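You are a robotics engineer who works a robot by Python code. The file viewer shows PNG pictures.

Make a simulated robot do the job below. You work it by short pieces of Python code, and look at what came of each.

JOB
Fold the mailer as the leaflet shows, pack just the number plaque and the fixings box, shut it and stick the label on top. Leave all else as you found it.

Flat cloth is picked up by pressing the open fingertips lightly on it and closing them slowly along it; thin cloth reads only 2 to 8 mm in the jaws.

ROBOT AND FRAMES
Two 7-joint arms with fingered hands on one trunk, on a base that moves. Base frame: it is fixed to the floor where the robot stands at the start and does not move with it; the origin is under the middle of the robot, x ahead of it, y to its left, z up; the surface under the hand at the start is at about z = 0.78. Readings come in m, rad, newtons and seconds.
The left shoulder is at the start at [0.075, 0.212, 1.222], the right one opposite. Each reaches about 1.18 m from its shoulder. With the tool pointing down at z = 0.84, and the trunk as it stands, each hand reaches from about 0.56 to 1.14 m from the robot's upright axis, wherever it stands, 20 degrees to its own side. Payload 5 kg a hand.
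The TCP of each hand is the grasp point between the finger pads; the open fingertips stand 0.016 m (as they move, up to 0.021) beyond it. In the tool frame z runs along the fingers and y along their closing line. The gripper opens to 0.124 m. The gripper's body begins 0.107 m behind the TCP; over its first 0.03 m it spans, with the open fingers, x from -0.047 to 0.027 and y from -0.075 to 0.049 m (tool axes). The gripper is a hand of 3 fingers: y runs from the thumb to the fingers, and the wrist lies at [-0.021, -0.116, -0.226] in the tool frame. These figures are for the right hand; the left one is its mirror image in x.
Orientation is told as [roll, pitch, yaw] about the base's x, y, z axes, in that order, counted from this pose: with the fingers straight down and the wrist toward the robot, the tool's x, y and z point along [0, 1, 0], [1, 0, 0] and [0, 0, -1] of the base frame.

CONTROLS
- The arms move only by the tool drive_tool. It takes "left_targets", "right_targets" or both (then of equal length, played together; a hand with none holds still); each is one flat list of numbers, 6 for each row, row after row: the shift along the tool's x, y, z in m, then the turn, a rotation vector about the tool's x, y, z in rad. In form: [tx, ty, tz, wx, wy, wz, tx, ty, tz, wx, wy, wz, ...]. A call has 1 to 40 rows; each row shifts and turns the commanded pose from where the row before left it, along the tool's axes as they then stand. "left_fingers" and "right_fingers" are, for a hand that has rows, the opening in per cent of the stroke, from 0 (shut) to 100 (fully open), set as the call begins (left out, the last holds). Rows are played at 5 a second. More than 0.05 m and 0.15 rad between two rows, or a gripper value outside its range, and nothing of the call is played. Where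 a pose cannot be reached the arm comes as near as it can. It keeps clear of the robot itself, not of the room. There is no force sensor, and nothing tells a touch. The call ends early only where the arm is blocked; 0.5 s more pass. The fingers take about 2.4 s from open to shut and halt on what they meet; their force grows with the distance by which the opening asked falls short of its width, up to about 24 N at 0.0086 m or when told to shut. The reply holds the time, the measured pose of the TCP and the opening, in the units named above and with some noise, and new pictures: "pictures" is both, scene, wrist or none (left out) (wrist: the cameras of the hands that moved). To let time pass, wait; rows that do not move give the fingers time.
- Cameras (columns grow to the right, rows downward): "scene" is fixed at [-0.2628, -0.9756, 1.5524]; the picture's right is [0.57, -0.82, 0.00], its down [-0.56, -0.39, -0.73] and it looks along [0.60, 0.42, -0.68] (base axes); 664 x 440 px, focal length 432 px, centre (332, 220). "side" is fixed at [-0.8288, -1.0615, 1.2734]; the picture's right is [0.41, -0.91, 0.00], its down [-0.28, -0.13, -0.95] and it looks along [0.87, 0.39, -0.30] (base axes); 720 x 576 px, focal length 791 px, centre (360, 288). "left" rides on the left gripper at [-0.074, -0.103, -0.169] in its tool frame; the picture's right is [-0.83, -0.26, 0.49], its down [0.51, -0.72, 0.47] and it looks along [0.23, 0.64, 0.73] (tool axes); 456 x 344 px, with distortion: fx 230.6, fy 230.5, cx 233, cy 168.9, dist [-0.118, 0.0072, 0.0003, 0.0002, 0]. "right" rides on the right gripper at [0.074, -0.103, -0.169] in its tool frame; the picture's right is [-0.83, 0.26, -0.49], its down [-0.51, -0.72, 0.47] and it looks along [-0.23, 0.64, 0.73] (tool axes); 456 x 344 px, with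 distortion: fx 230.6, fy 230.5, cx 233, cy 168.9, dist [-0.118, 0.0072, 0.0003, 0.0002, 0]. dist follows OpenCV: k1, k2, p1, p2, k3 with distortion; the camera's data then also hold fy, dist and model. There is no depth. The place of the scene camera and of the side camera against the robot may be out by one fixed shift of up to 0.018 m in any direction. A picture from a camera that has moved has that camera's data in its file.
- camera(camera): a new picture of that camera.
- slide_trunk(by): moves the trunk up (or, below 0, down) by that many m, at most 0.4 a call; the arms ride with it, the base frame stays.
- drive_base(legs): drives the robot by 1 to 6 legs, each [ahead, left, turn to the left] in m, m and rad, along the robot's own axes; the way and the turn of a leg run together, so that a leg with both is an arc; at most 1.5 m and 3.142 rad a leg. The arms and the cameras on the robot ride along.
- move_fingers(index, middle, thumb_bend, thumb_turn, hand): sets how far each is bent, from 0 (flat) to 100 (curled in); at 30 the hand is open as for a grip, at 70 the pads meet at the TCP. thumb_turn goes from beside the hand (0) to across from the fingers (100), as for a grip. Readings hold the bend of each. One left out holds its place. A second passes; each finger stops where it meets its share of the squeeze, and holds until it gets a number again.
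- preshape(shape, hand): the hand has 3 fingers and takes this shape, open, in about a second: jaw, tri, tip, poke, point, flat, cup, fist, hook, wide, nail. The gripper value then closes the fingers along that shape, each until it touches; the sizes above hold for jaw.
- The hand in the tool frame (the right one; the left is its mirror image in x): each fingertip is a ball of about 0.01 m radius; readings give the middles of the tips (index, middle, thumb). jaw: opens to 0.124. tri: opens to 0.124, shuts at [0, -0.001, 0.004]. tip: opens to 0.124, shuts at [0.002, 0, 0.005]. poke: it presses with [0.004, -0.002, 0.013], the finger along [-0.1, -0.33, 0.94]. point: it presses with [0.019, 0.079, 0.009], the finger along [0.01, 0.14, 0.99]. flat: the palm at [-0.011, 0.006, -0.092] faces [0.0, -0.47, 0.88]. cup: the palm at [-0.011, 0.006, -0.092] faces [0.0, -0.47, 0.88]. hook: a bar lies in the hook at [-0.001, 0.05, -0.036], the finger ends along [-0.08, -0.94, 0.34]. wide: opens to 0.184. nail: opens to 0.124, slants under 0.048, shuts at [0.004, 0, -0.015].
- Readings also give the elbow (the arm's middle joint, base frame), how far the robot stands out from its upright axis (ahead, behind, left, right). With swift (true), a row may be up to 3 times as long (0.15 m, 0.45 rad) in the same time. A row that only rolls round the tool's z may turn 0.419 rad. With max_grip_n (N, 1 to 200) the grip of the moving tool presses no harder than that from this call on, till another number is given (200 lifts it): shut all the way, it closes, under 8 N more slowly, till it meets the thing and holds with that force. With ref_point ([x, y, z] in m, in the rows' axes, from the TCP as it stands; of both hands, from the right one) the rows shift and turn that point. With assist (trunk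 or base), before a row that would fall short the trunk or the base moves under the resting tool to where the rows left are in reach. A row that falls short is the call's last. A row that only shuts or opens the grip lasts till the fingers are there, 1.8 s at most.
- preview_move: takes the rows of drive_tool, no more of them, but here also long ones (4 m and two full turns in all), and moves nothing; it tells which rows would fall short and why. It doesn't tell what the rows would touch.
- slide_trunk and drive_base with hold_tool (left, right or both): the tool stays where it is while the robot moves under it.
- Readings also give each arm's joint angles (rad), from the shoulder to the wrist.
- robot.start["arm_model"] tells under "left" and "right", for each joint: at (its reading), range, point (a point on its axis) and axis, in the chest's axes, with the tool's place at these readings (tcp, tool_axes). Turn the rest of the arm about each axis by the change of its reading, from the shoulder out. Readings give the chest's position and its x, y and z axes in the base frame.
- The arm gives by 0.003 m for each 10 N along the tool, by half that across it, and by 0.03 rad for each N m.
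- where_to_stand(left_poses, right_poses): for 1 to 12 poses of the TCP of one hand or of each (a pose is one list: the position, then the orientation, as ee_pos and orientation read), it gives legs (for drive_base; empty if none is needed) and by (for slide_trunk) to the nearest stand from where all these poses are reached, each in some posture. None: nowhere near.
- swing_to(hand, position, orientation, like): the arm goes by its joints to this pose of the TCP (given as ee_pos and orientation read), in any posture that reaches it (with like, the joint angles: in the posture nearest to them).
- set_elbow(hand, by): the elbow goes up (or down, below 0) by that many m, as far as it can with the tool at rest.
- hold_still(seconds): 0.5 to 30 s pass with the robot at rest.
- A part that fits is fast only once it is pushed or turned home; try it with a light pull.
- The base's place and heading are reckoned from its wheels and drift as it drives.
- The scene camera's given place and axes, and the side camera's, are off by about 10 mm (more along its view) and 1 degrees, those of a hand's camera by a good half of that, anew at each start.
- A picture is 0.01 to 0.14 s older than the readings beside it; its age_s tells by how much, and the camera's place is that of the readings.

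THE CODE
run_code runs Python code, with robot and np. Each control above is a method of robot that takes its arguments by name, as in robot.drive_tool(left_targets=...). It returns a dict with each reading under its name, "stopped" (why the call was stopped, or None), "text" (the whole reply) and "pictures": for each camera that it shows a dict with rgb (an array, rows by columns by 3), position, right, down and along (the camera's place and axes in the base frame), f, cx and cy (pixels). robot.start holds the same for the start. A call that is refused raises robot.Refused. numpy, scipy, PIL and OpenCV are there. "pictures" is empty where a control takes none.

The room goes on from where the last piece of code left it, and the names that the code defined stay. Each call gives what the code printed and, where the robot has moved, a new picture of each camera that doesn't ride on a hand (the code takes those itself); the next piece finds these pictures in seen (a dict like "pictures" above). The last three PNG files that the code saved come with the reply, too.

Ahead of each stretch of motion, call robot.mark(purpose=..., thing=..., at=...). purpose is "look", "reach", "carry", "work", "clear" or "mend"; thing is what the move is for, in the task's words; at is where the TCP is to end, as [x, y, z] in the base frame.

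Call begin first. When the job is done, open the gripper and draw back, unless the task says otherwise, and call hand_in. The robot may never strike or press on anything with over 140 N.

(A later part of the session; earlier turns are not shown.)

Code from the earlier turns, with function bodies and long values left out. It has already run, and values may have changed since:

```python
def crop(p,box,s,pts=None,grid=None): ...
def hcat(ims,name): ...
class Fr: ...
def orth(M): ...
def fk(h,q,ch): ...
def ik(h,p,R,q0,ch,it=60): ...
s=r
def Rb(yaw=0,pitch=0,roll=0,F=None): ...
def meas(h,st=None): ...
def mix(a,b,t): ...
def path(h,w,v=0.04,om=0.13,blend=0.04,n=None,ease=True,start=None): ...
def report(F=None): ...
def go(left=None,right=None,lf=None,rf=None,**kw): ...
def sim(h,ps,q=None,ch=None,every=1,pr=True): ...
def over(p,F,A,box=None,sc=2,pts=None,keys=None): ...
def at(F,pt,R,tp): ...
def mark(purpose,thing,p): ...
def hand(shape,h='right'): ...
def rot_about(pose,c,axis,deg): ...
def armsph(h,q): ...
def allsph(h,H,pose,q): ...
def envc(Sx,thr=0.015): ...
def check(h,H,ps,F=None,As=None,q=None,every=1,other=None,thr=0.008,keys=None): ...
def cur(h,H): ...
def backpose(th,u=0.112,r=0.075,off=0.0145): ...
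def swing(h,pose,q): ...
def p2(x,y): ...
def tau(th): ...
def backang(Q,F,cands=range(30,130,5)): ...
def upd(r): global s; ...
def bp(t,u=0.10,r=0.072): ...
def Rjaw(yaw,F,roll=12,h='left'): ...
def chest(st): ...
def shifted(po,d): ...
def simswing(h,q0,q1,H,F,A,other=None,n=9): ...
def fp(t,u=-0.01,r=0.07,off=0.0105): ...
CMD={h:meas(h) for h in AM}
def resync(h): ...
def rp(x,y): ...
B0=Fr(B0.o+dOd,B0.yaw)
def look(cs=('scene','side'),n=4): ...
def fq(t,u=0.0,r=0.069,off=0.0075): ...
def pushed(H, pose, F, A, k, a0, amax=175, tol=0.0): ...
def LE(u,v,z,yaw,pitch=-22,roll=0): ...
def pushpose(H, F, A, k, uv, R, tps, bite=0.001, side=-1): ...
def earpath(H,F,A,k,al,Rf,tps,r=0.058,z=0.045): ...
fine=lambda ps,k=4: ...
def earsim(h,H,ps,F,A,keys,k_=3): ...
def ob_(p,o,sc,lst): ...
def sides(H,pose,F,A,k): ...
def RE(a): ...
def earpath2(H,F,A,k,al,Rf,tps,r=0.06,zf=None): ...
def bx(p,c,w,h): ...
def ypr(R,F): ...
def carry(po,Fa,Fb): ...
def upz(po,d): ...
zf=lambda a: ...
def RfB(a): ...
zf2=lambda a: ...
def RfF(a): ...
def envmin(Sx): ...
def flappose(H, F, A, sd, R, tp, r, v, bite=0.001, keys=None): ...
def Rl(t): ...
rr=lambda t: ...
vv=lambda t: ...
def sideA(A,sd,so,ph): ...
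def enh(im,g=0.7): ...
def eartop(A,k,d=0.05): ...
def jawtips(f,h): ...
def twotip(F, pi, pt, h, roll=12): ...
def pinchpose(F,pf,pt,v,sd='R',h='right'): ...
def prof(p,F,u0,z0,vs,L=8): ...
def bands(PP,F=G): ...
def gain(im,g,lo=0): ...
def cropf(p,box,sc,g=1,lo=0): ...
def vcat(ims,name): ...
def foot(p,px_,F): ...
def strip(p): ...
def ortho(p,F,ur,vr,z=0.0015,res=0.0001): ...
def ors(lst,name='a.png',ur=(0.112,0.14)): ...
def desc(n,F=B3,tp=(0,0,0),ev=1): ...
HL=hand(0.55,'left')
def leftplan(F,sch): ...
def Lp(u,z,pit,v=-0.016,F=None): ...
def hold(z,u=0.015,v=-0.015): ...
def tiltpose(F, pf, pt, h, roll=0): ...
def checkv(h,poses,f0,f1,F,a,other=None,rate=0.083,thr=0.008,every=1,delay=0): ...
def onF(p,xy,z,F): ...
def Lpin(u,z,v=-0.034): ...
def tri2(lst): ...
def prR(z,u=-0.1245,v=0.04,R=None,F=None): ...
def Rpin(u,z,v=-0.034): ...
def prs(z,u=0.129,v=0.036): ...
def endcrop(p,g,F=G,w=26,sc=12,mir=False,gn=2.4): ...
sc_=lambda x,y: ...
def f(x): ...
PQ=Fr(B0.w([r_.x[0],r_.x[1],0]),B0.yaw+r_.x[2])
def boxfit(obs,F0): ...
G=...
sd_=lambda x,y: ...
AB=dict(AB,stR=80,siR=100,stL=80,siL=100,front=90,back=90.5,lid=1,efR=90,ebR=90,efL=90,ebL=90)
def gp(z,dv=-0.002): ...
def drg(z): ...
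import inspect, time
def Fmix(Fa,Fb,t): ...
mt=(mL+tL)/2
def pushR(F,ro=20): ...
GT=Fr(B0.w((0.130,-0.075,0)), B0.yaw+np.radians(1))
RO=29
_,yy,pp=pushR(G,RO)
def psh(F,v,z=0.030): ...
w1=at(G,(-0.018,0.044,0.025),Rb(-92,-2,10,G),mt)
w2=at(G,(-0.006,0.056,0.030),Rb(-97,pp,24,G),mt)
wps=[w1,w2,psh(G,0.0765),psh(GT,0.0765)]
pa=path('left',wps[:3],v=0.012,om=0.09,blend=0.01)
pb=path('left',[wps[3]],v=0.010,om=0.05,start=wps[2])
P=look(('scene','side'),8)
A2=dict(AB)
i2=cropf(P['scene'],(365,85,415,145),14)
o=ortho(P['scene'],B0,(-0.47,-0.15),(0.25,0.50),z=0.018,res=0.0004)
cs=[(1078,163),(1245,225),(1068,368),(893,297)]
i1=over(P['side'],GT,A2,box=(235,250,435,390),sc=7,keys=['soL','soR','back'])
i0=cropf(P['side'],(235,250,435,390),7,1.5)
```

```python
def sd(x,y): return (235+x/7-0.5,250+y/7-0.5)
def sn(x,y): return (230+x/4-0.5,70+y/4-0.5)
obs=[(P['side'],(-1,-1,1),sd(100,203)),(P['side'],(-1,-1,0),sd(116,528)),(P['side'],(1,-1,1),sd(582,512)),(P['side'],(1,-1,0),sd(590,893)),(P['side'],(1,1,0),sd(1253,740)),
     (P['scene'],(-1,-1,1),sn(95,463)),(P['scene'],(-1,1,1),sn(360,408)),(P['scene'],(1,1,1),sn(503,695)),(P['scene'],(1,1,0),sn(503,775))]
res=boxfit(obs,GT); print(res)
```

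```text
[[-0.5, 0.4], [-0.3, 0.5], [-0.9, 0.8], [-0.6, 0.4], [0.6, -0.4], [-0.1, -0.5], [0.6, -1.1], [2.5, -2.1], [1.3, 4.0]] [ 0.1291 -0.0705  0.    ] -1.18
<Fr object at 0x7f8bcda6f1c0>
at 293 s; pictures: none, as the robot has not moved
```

```python
G=Fr(B0.w((0.129,-0.072,0)), B0.yaw+np.radians(-1.0)); AB['lid']=-5.5
YB=Fr(B0.w((-0.375,0.405,0)), B0.yaw+np.radians(32))
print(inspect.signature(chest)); ch0=chest(s); print(ch0)
print(s['robot x, y, heading'])
rx,ry,rh=s['robot x, y, heading']
def rz(a): return np.array([[np.cos(a),-np.sin(a),0],[np.sin(a),np.cos(a),0],[0,0,1]])
def ch_at(u,v,hd):
    o=B0.w((u,v,0)); h=B0.yaw+np.radians(hd)
    Rz=rz(h-rh)
    p=np.array([o[0],o[1],0])+Rz@(ch0[0]-np.array([rx,ry,0]))
    return p,Rz@ch0[1]
print(B0.l(np.array([rx,ry,0.78])), np.degrees(rh-B0.yaw))
print(ch_at(0.182,-0.916,7))
ql=np.array(s['left_joint angles'])
print(fk('left',ql,ch0)[0], meas('left')[0])
gy=at(YB,(0,0,0.012),Rb(0,0,0,YB),(0,0,0.004))
for (u,v,hd) in [(0.10,-0.56,7),(0.10,-0.58,7),(0.08,-0.60,7),(0.10,-0.56,15),(0.05,-0.60,15),(0.10,-0.54,7)]:
    ch=ch_at(u,v,hd)
    r_=ik('left',gy[0],gy[1],np.array([1.3,0.3,-0.8,0.9,0.8,-1.0,0.0]),ch,200)
    print(u,v,hd,r_)
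```

```text
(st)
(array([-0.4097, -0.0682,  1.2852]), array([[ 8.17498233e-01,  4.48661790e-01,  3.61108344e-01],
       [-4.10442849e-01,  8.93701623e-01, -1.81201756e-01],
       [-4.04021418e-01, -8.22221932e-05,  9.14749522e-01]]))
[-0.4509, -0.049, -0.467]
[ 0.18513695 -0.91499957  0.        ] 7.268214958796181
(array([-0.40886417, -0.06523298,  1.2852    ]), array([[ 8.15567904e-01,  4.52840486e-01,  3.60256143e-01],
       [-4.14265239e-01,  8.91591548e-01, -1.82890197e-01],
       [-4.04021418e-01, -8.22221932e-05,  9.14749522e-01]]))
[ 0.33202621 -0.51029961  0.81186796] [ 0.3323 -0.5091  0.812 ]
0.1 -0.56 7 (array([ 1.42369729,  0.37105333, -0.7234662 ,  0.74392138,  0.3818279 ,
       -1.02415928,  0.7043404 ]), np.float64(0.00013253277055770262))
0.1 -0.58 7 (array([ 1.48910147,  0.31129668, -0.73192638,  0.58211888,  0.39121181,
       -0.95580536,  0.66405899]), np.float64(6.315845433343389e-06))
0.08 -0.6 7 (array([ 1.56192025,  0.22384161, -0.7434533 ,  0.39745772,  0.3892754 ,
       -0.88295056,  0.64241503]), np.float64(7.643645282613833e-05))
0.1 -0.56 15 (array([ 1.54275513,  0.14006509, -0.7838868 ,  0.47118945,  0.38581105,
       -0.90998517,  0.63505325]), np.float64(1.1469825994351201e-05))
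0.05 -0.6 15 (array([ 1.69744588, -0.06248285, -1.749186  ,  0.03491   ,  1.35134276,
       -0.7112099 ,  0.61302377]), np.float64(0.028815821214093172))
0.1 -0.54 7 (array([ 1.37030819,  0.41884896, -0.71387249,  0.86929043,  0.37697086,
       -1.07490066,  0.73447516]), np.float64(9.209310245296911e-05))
at 293 s; pictures: none, as the robot has not moved
```

```python
print(robot.start['stands out'], robot.start['robot x, y, heading'], robot.start['chest position'])
p0=robot.start['pictures']
print(p0.keys())
hcat([crop(p0['scene'],(0,0,664,440),1.4),crop(p0['side'],(0,0,720,576),1.2)],'a.png')
print(onF(P['side'],(0,382),0.172,B0), onF(P['side'],(228,340),0.172,B0), onF(P['side'],(361,451),0.172,B0), onF(P['side'],(0,552),0.172,B0))
```

```text
[0.715, 0.385, 0.292, 0.769] [-0.0026, 0.0031, 0.002] [0.0579, -0.0001, 1.2315]
dict_keys(['scene', 'right', 'left', 'side'])
[ 0.4443 -0.6167  0.172 ] [ 0.458  -0.3787  0.172 ] [ 0.7537 -0.3814  0.172 ] [ 0.742  -0.6568  0.172 ]
at 293 s; pictures: a.png
```

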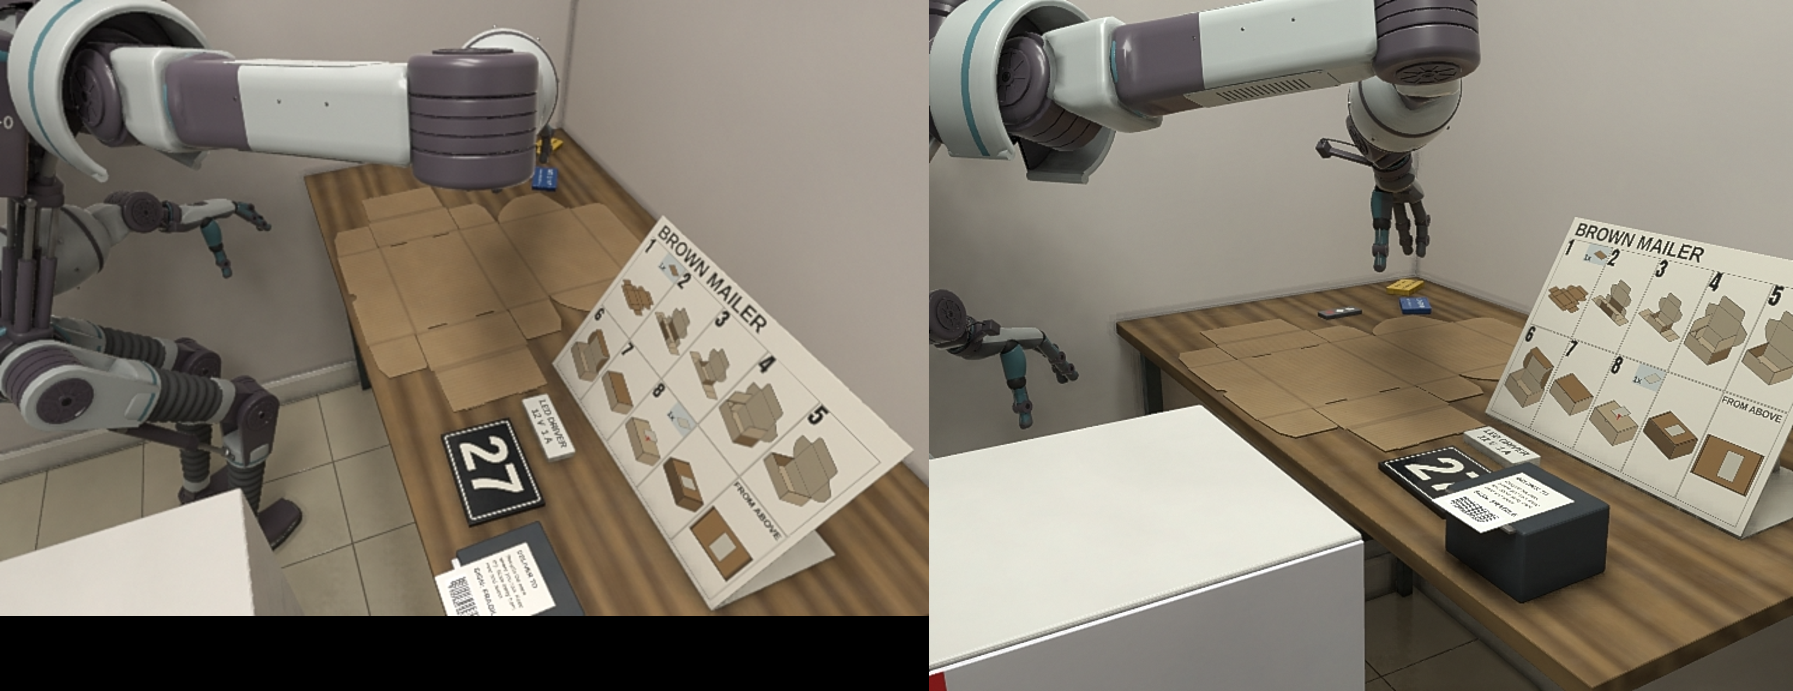

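```python
def dpose(po,du,dv): return (po[0]+B0.u*du+B0.v*dv, po[1])
wl=[at(G,(-0.01,0.035,0.075),Rb(-94,-3,22,G),(0,0,0)),
    at(G,(-0.05,0.0,0.14),Rb(-82,0,14,G),(0,0,0)),
    at(B0,(-0.03,-0.11,0.165),Rb(-50,0,6,B0),(0,0,0)),
    at(B0,(-0.14,-0.10,0.17),Rb(-8,0,0,B0),(0,0,0)),
    at(B0,(-0.21,-0.04,0.16),Rb(28,2,0,B0),(0,0,0))]
pl=path('left',wl,v=0.04,om=0.14,blend=0.05)
print(len(pl))
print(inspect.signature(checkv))
checkv('left',pl,0.55,0.88,G,AB,thr=0.02,every=2)
q1=sim('left',pl,every=3)
```

```text
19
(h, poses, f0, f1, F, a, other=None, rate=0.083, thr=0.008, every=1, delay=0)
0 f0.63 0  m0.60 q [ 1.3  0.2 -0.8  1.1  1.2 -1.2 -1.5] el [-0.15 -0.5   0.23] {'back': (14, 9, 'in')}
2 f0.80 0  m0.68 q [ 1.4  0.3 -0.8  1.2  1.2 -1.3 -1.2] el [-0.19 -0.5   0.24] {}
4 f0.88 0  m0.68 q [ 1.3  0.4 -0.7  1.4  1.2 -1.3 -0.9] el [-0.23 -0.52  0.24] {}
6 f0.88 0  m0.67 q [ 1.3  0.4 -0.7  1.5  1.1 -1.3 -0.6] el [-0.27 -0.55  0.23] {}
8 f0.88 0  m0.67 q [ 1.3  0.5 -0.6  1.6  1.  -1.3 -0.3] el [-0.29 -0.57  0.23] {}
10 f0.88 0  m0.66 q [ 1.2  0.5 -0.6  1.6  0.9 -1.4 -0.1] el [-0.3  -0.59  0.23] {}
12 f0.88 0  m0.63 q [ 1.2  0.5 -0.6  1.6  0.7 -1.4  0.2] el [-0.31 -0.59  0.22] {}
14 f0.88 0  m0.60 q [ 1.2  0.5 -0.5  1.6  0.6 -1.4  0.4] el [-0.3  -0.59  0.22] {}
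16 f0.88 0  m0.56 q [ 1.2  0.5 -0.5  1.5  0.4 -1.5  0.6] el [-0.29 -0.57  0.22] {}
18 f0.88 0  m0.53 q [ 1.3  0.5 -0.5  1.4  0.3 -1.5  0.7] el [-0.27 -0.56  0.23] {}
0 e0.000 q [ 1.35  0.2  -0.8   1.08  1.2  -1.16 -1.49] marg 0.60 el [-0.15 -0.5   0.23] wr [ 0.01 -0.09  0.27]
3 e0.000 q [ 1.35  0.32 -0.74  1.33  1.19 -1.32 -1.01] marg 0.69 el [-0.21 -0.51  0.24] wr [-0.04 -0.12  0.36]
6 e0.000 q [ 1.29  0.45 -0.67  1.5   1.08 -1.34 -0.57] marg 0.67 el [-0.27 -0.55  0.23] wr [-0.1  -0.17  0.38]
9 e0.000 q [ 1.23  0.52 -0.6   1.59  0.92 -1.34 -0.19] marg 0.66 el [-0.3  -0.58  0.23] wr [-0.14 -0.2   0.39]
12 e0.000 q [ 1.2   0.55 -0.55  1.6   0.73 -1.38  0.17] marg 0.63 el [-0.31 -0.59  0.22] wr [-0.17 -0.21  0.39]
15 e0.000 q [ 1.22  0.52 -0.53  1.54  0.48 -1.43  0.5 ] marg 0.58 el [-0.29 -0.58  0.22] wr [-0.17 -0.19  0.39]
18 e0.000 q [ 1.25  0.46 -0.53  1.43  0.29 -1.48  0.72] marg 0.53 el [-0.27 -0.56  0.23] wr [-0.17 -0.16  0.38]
at 293 s; pictures: none, as the robot has not moved
```

```python
wl[-2]=at(B0,(-0.14,-0.085,0.17),Rb(-8,0,0,B0),(0,0,0))
wl[-1]=at(B0,(-0.225,-0.01,0.16),Rb(28,2,0,B0),(0,0,0))
pl=path('left',wl,v=0.04,om=0.14,blend=0.05)
q1=sim('left',pl,every=6)
pr_=path('right',[gp(0.0112)],v=0.006,n=len(pl))
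print(len(pl),len(pr_))
check('right',hand(0.97,'right'),pr_[-1:],G,AB,thr=0.02)
mark('reach','number plaque',gp(0.0112)[0])
r=go(left=pl,right=pr_,lf=90)
report(PQ)
P=look(('scene','side','left','right'))
hcat([crop(P['scene'],(280,250,440,400),5),crop(P['side'],(350,310,530,440),5)],'a.png')
hcat([crop(P['left'],(0,0,456,344),2),crop(P['right'],(0,0,456,344),2)],'c.png')
```

```text
0 e0.000 q [ 1.35  0.2  -0.8   1.08  1.2  -1.16 -1.49] marg 0.60 el [-0.15 -0.5   0.23] wr [ 0.01 -0.09  0.27]
6 e0.000 q [ 1.29  0.45 -0.67  1.5   1.08 -1.34 -0.57] marg 0.67 el [-0.27 -0.55  0.23] wr [-0.1  -0.17  0.38]
12 e0.000 q [ 1.22  0.53 -0.56  1.56  0.73 -1.36  0.15] marg 0.64 el [-0.3  -0.58  0.23] wr [-0.17 -0.2   0.39]
18 e0.000 q [ 1.31  0.44 -0.54  1.31  0.3  -1.42  0.68] marg 0.59 el [-0.26 -0.54  0.24] wr [-0.19 -0.13  0.38]
19 19
0  m0.77 q [ 1.8  0.9 -1.8  1.6  0.8 -0.8  1.3] el [ 0.71 -0.48  0.42] {'table': (0, 9), 'led': (-1, 7), 'plaque': (0, 18)}
left tcp [-0.656   0.0138  0.1615] err [-0.2 -0.1  1.5] rot [ 0.001  0.001 -0.003] w 0.1134 elbow [-0.27 -0.54  0.24] q [1.311, 0.436, -0.541, 1.306, 0.302, -1.419, 0.681]
   tips [[-0.6813, 0.0743, 0.1587], [-0.7039, 0.0621, 0.1586], [-0.6205, -0.0427, 0.1551]] [34.0, 34.0, 33.0, 98.0]
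right tcp [-0.0036 -0.0039  0.0164] err [-1.6 -2.   1.2] rot [0.007 0.001 0.001] w 0.1147 elbow [ 0.71 -0.49  0.42] q [1.758, 0.951, -1.798, 1.602, 0.744, -0.846, 1.264]
   tips [[-0.0123, 0.0649, 0.0119], [0.0122, 0.0658, 0.0115], [-0.0029, -0.0751, 0.0127]] [32.0, 31.0, 34.0, 98.0]
at 298 s; pictures: scene, side, a.png, c.png
```

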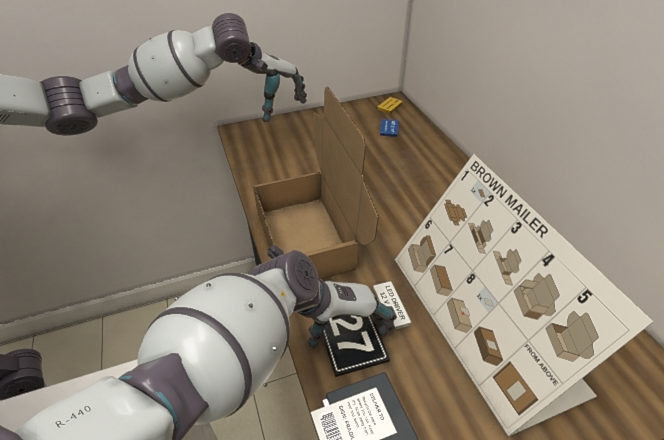

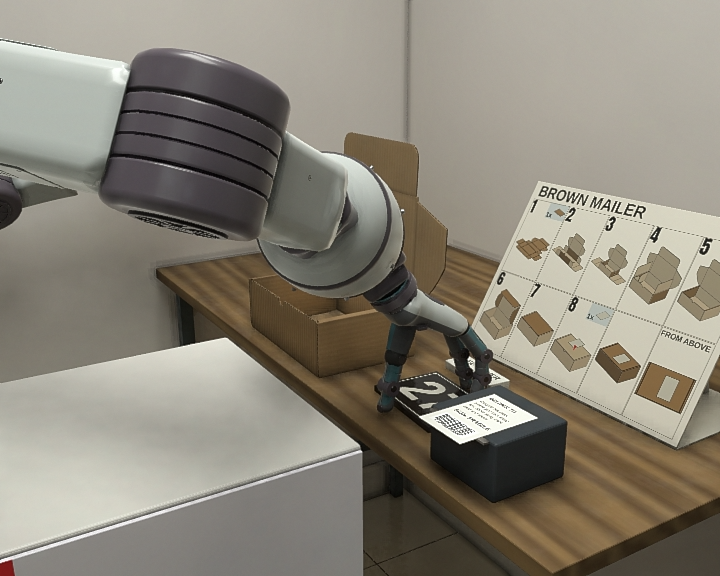

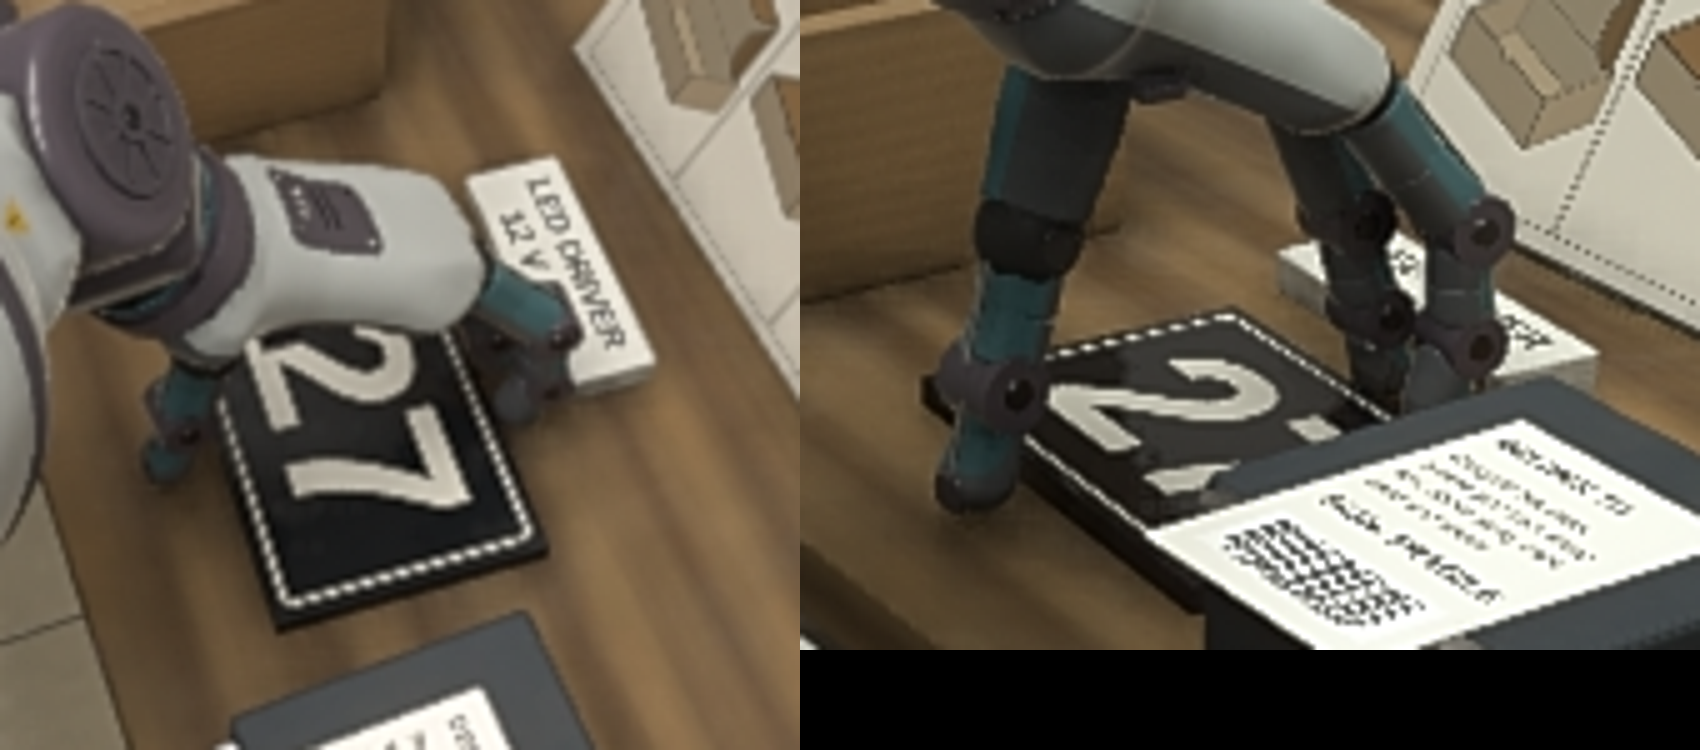

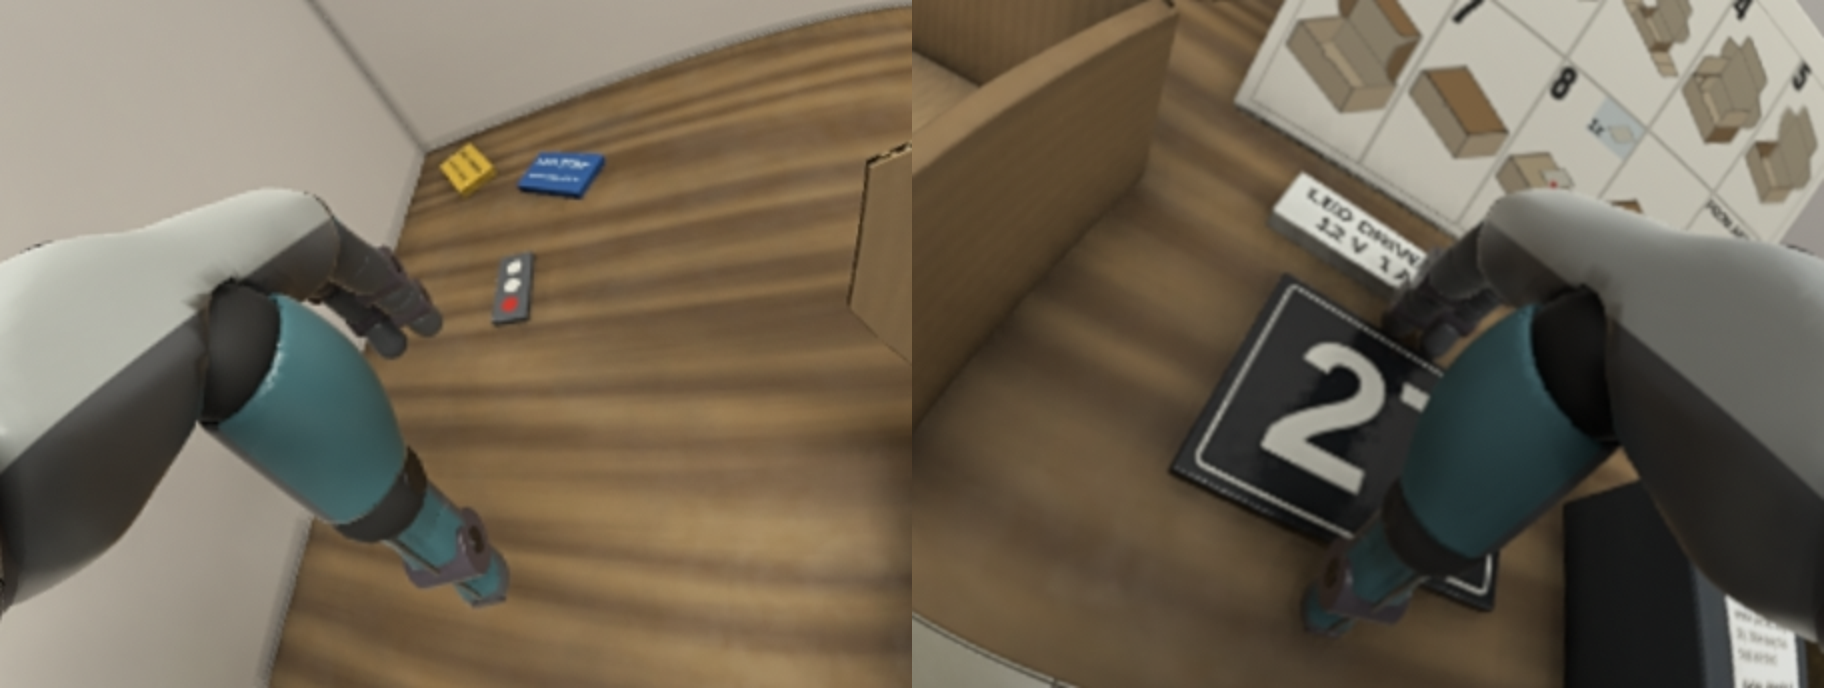

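```python
gq=at(PQ,(-0.001,0.002,0.0108),Rb(0,-0.5,0,PQ),(0,0,0.004))
mark('reach','number plaque',gq[0])
r=go(right=path('right',[gq],n=5),rf=70)
report(PQ)
P=look(('side','right'))
hcat([crop(P['side'],(350,310,530,440),5),crop(P['right'],(0,0,456,344),2)],'c.png')
```

```text
left tcp [-0.6571  0.0143  0.162 ] err [-1.3  0.4  2. ] rot [ 0.001  0.001 -0.003] w 0.1133 elbow [-0.26 -0.55  0.25] q [1.312, 0.436, -0.541, 1.306, 0.302, -1.419, 0.681]
   tips [[-0.6825, 0.0748, 0.1592], [-0.7051, 0.0626, 0.1591], [-0.6216, -0.0422, 0.1556]] [34.0, 34.0, 33.0, 98.0]
right tcp [-0.0034 -0.0012  0.016 ] err [-2.4 -3.3  1.2] rot [0.002 0.003 0.001] w 0.1045 elbow [ 0.71 -0.48  0.42] q [1.761, 0.946, -1.796, 1.588, 0.764, -0.841, 1.243]
   tips [[-0.0128, 0.0608, 0.011], [0.0126, 0.0621, 0.0105], [-0.003, -0.0621, 0.0124]] [36.0, 36.0, 38.0, 98.0]
at 299 s; pictures: scene, side, c.png
```

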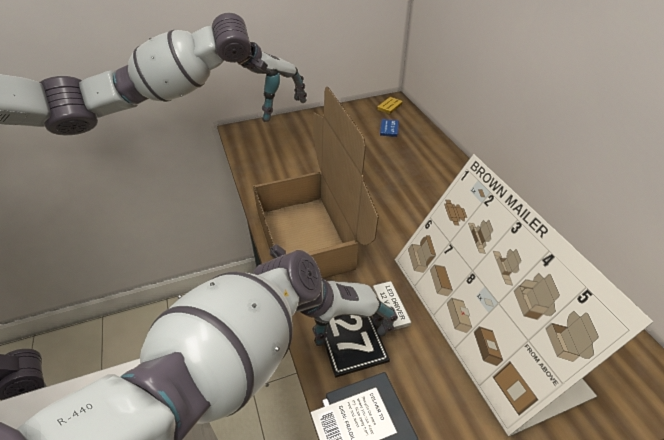

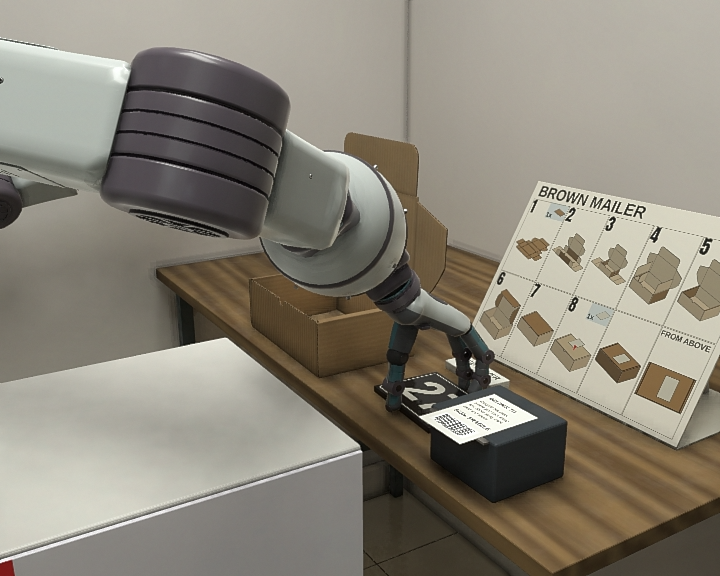

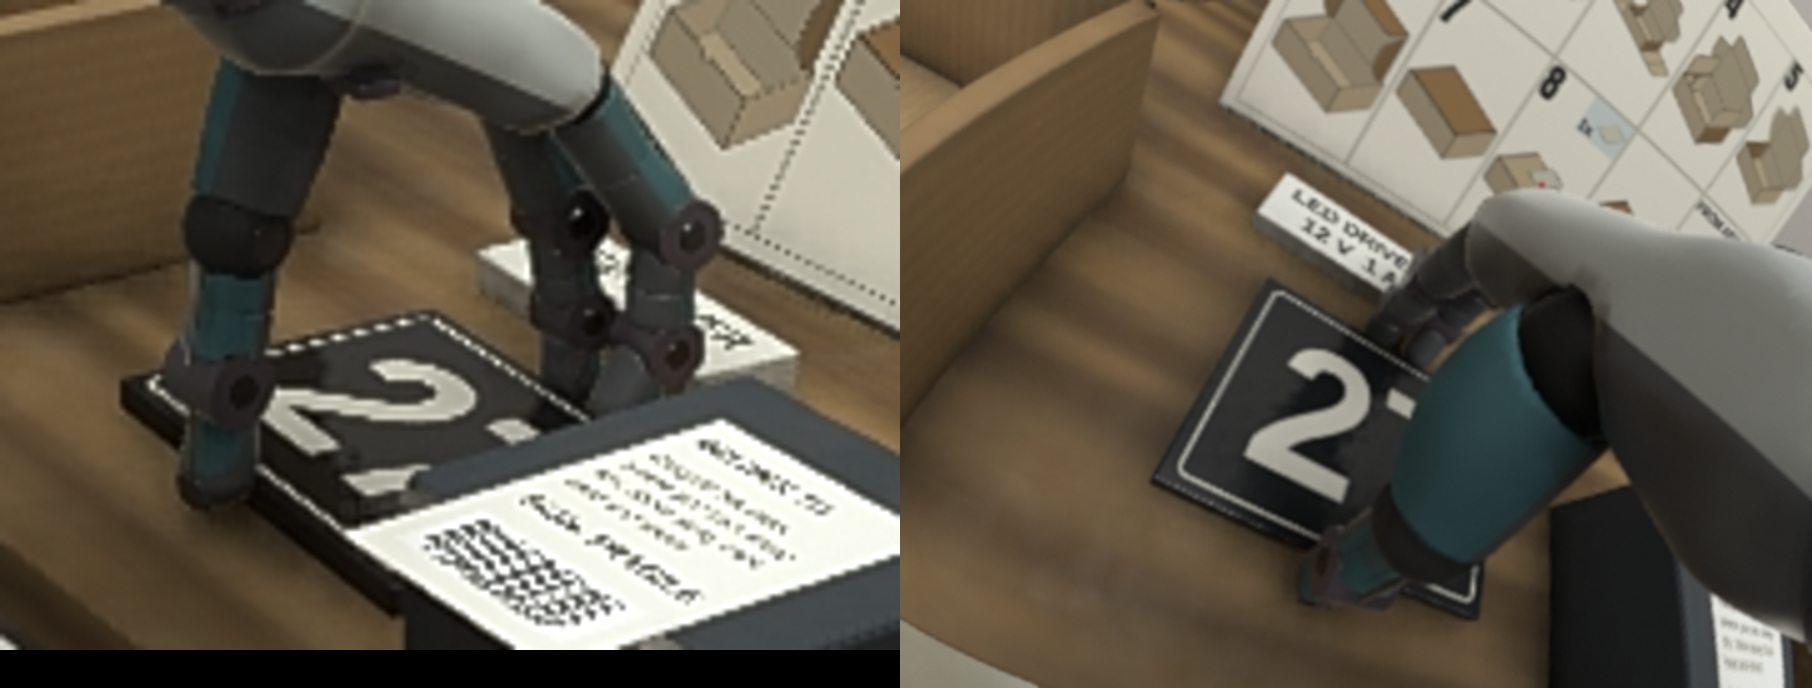

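```python
mark('carry','number plaque',upz(gq,0.014)[0])
r=go(right=[upz(gq,d) for d in (0.002,0.005,0.009,0.014)])
report(PQ)
P=look(('side','right'))
hcat([crop(P['side'],(350,310,530,440),5),crop(P['right'],(0,0,456,344),2)],'c.png')
```

```text
left tcp [-0.6575  0.0148  0.1619] err [-1.7  0.9  1.9] rot [ 0.001  0.001 -0.003] w 0.1133 elbow [-0.26 -0.55  0.25] q [1.312, 0.436, -0.541, 1.306, 0.304, -1.421, 0.681]
   tips [[-0.6828, 0.0753, 0.1591], [-0.7054, 0.0631, 0.159], [-0.622, -0.0417, 0.1555]] [34.0, 34.0, 33.0, 98.0]
right tcp [0.0004 0.001  0.0284] err [ 1.4 -1.1 -0.4] rot [-0.002  0.001 -0.   ] w 0.0949 elbow [ 0.71 -0.48  0.43] q [1.772, 0.956, -1.787, 1.599, 0.78, -0.857, 1.227]
   tips [[-0.009, 0.0571, 0.023], [0.0166, 0.0591, 0.0227], [0.0013, -0.0527, 0.0253]] [40.0, 39.0, 41.0, 99.0]
at 301 s; pictures: scene, side, c.png
```

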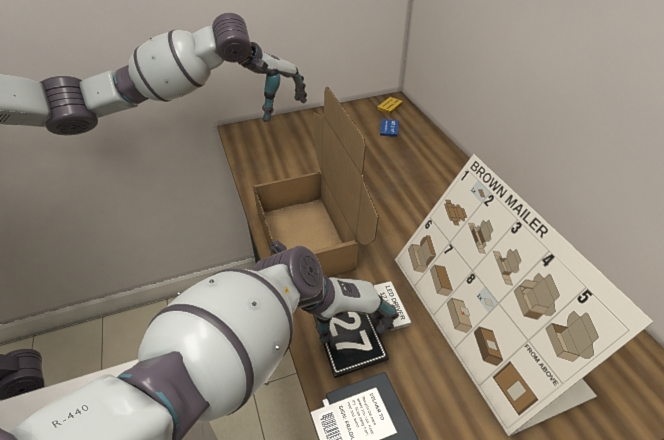

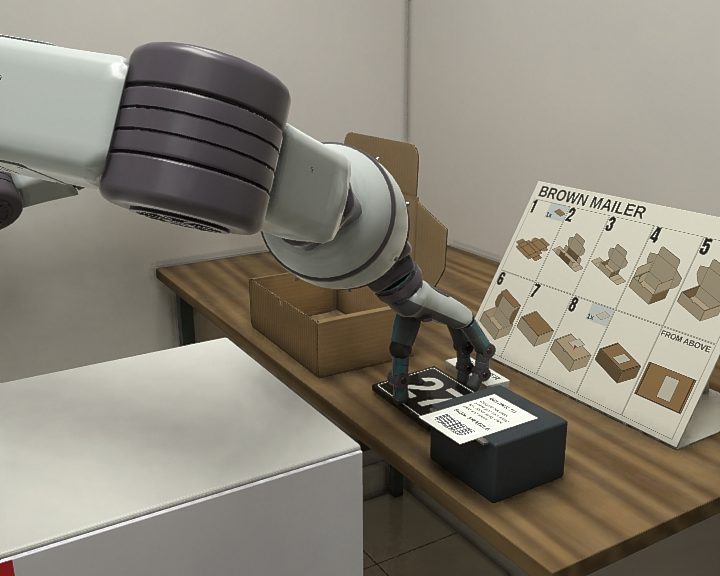

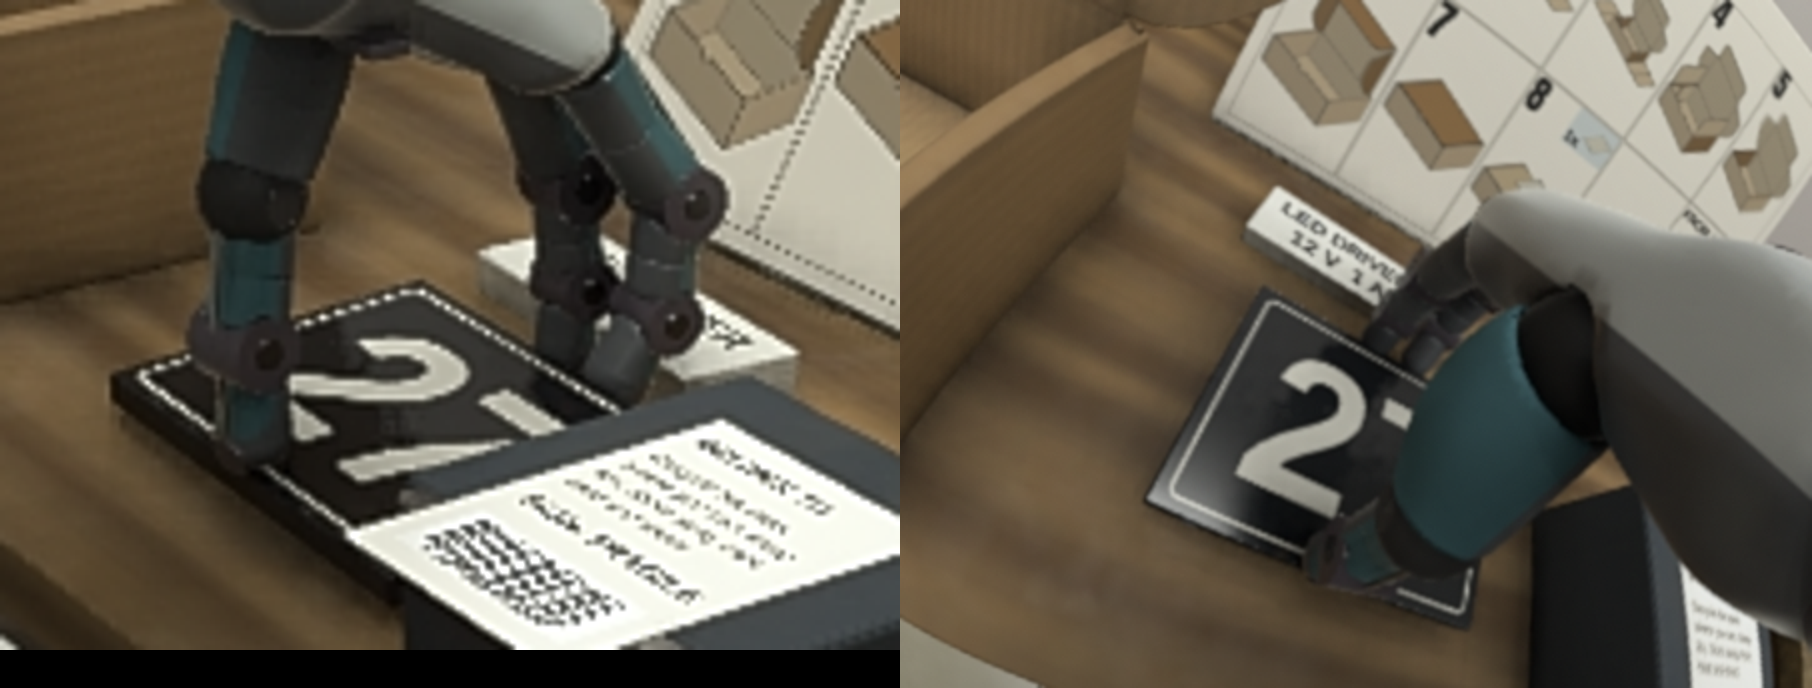

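```python
g2=at(PQ,(-0.001,0.001,0.0115),Rb(0,0.3,0,PQ),(0,0,0.004))
mark('mend','number plaque',g2[0])
r=go(right=[mix(CMD['right'],g2,t) for t in (0.3,0.6,0.85,1.0)],rf=95)
report(PQ)
P=look(('scene','side','right'))
def pqpts(F,z=0.0105): return [F.w((a*0.074,b*0.0538,z)) for a in (-1,1) for b in (-1,1)]
edge=[B0.w((u,-0.189,0)) for u in np.arange(0.25,0.56,0.05)]
hcat([crop(P['side'],(330,310,530,460),4.5,pqpts(PQ)+edge),crop(P['right'],(0,0,456,344),2,pqpts(PQ)+edge)],'c.png')
hcat([crop(P['scene'],(270,250,440,420),5,pqpts(PQ)+edge)],'a.png')
print(jawtips(0.95,'right'),jawtips(0.87,'right'))
```

```text
left tcp [-0.6565  0.0145  0.1616] err [-0.7  0.6  1.6] rot [ 0.001  0.001 -0.003] w 0.1133 elbow [-0.27 -0.54  0.25] q [1.311, 0.436, -0.541, 1.304, 0.302, -1.419, 0.681]
   tips [[-0.6819, 0.075, 0.1588], [-0.7045, 0.0629, 0.1587], [-0.621, -0.042, 0.1552]] [34.0, 34.0, 33.0, 98.0]
right tcp [-0.0014  0.0026  0.0206] err [-0.4  1.7  5.1] rot [-0.018 -0.001 -0.   ] w 0.1141 elbow [ 0.71 -0.48  0.42] q [1.758, 0.946, -1.782, 1.583, 0.777, -0.852, 1.227]
   tips [[-0.0106, 0.0682, 0.014], [0.0146, 0.0708, 0.015], [-0.0006, -0.0681, 0.0189]] [34.0, 32.0, 33.0, 100.0]
(array([0.00895, 0.06795, 0.00405]), array([-0.016 ,  0.0689,  0.005 ]), array([ 0.     , -0.06895,  0.0021 ])) (array([0.00887, 0.06307, 0.00413]), array([-0.016  ,  0.06394,  0.005  ]), array([ 0.     , -0.06407,  0.00226]))
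at 302 s; pictures: scene, side, c.png, a.png
```

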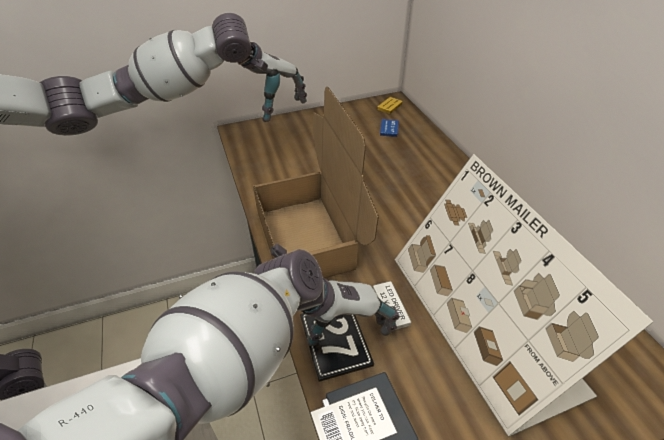

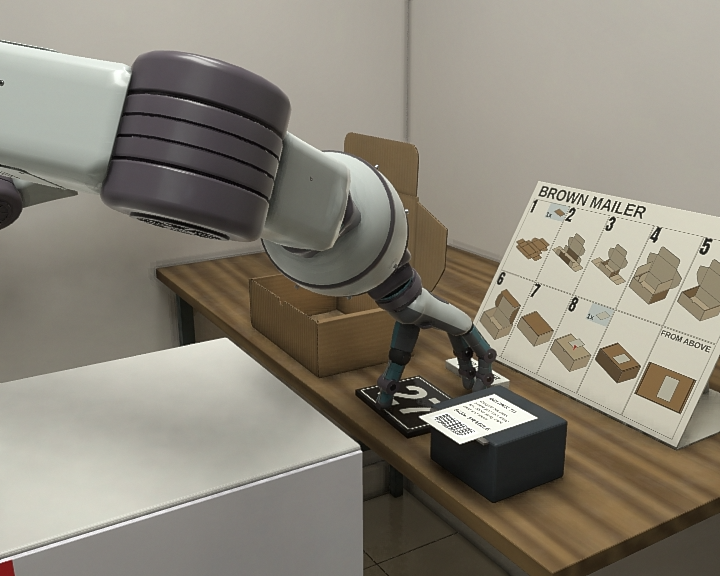

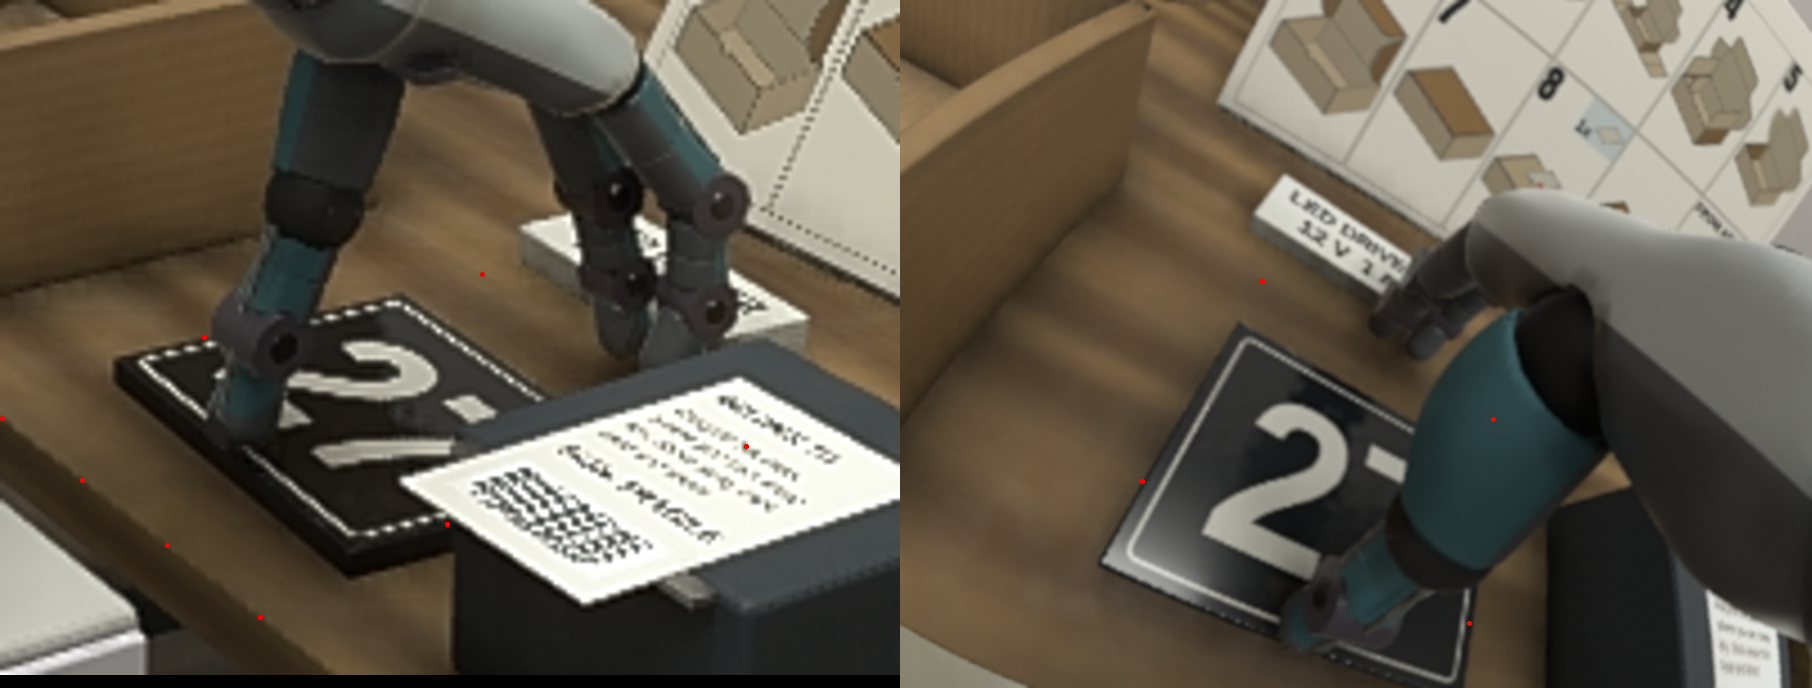

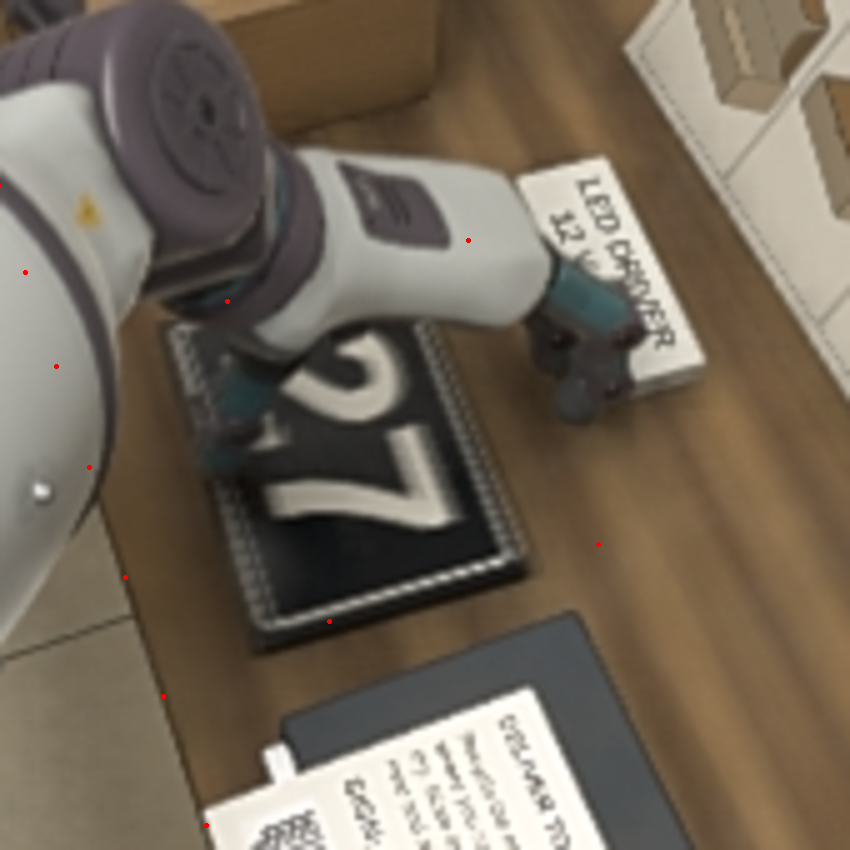

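```python
P=look(('scene','side','right'),6)
report(PQ)
i1=cropf(P['side'],(340,360,450,450),8,2); i2=cropf(P['scene'],(290,300,390,390),8,2)
hcat([i1,i2],'a.png')
hcat([cropf(P['right'],(0,130,330,344),5,1.6)],'c.png')
```

```text
left tcp [-0.6565  0.0145  0.1616] err [-0.7  0.6  1.6] rot [ 0.001  0.001 -0.003] w 0.1133 elbow [-0.27 -0.54  0.25] q [1.311, 0.436, -0.541, 1.304, 0.302, -1.419, 0.681]
   tips [[-0.6819, 0.075, 0.1588], [-0.7045, 0.0629, 0.1587], [-0.621, -0.042, 0.1552]] [34.0, 34.0, 33.0, 98.0]
right tcp [-0.0014  0.0026  0.0206] err [-0.4  1.7  5.1] rot [-0.018 -0.001 -0.   ] w 0.1141 elbow [ 0.71 -0.48  0.42] q [1.758, 0.946, -1.782, 1.583, 0.777, -0.852, 1.227]
   tips [[-0.0106, 0.0682, 0.014], [0.0146, 0.0708, 0.015], [-0.0006, -0.0681, 0.0189]] [34.0, 32.0, 33.0, 100.0]
at 302 s; pictures: a.png, c.png
```

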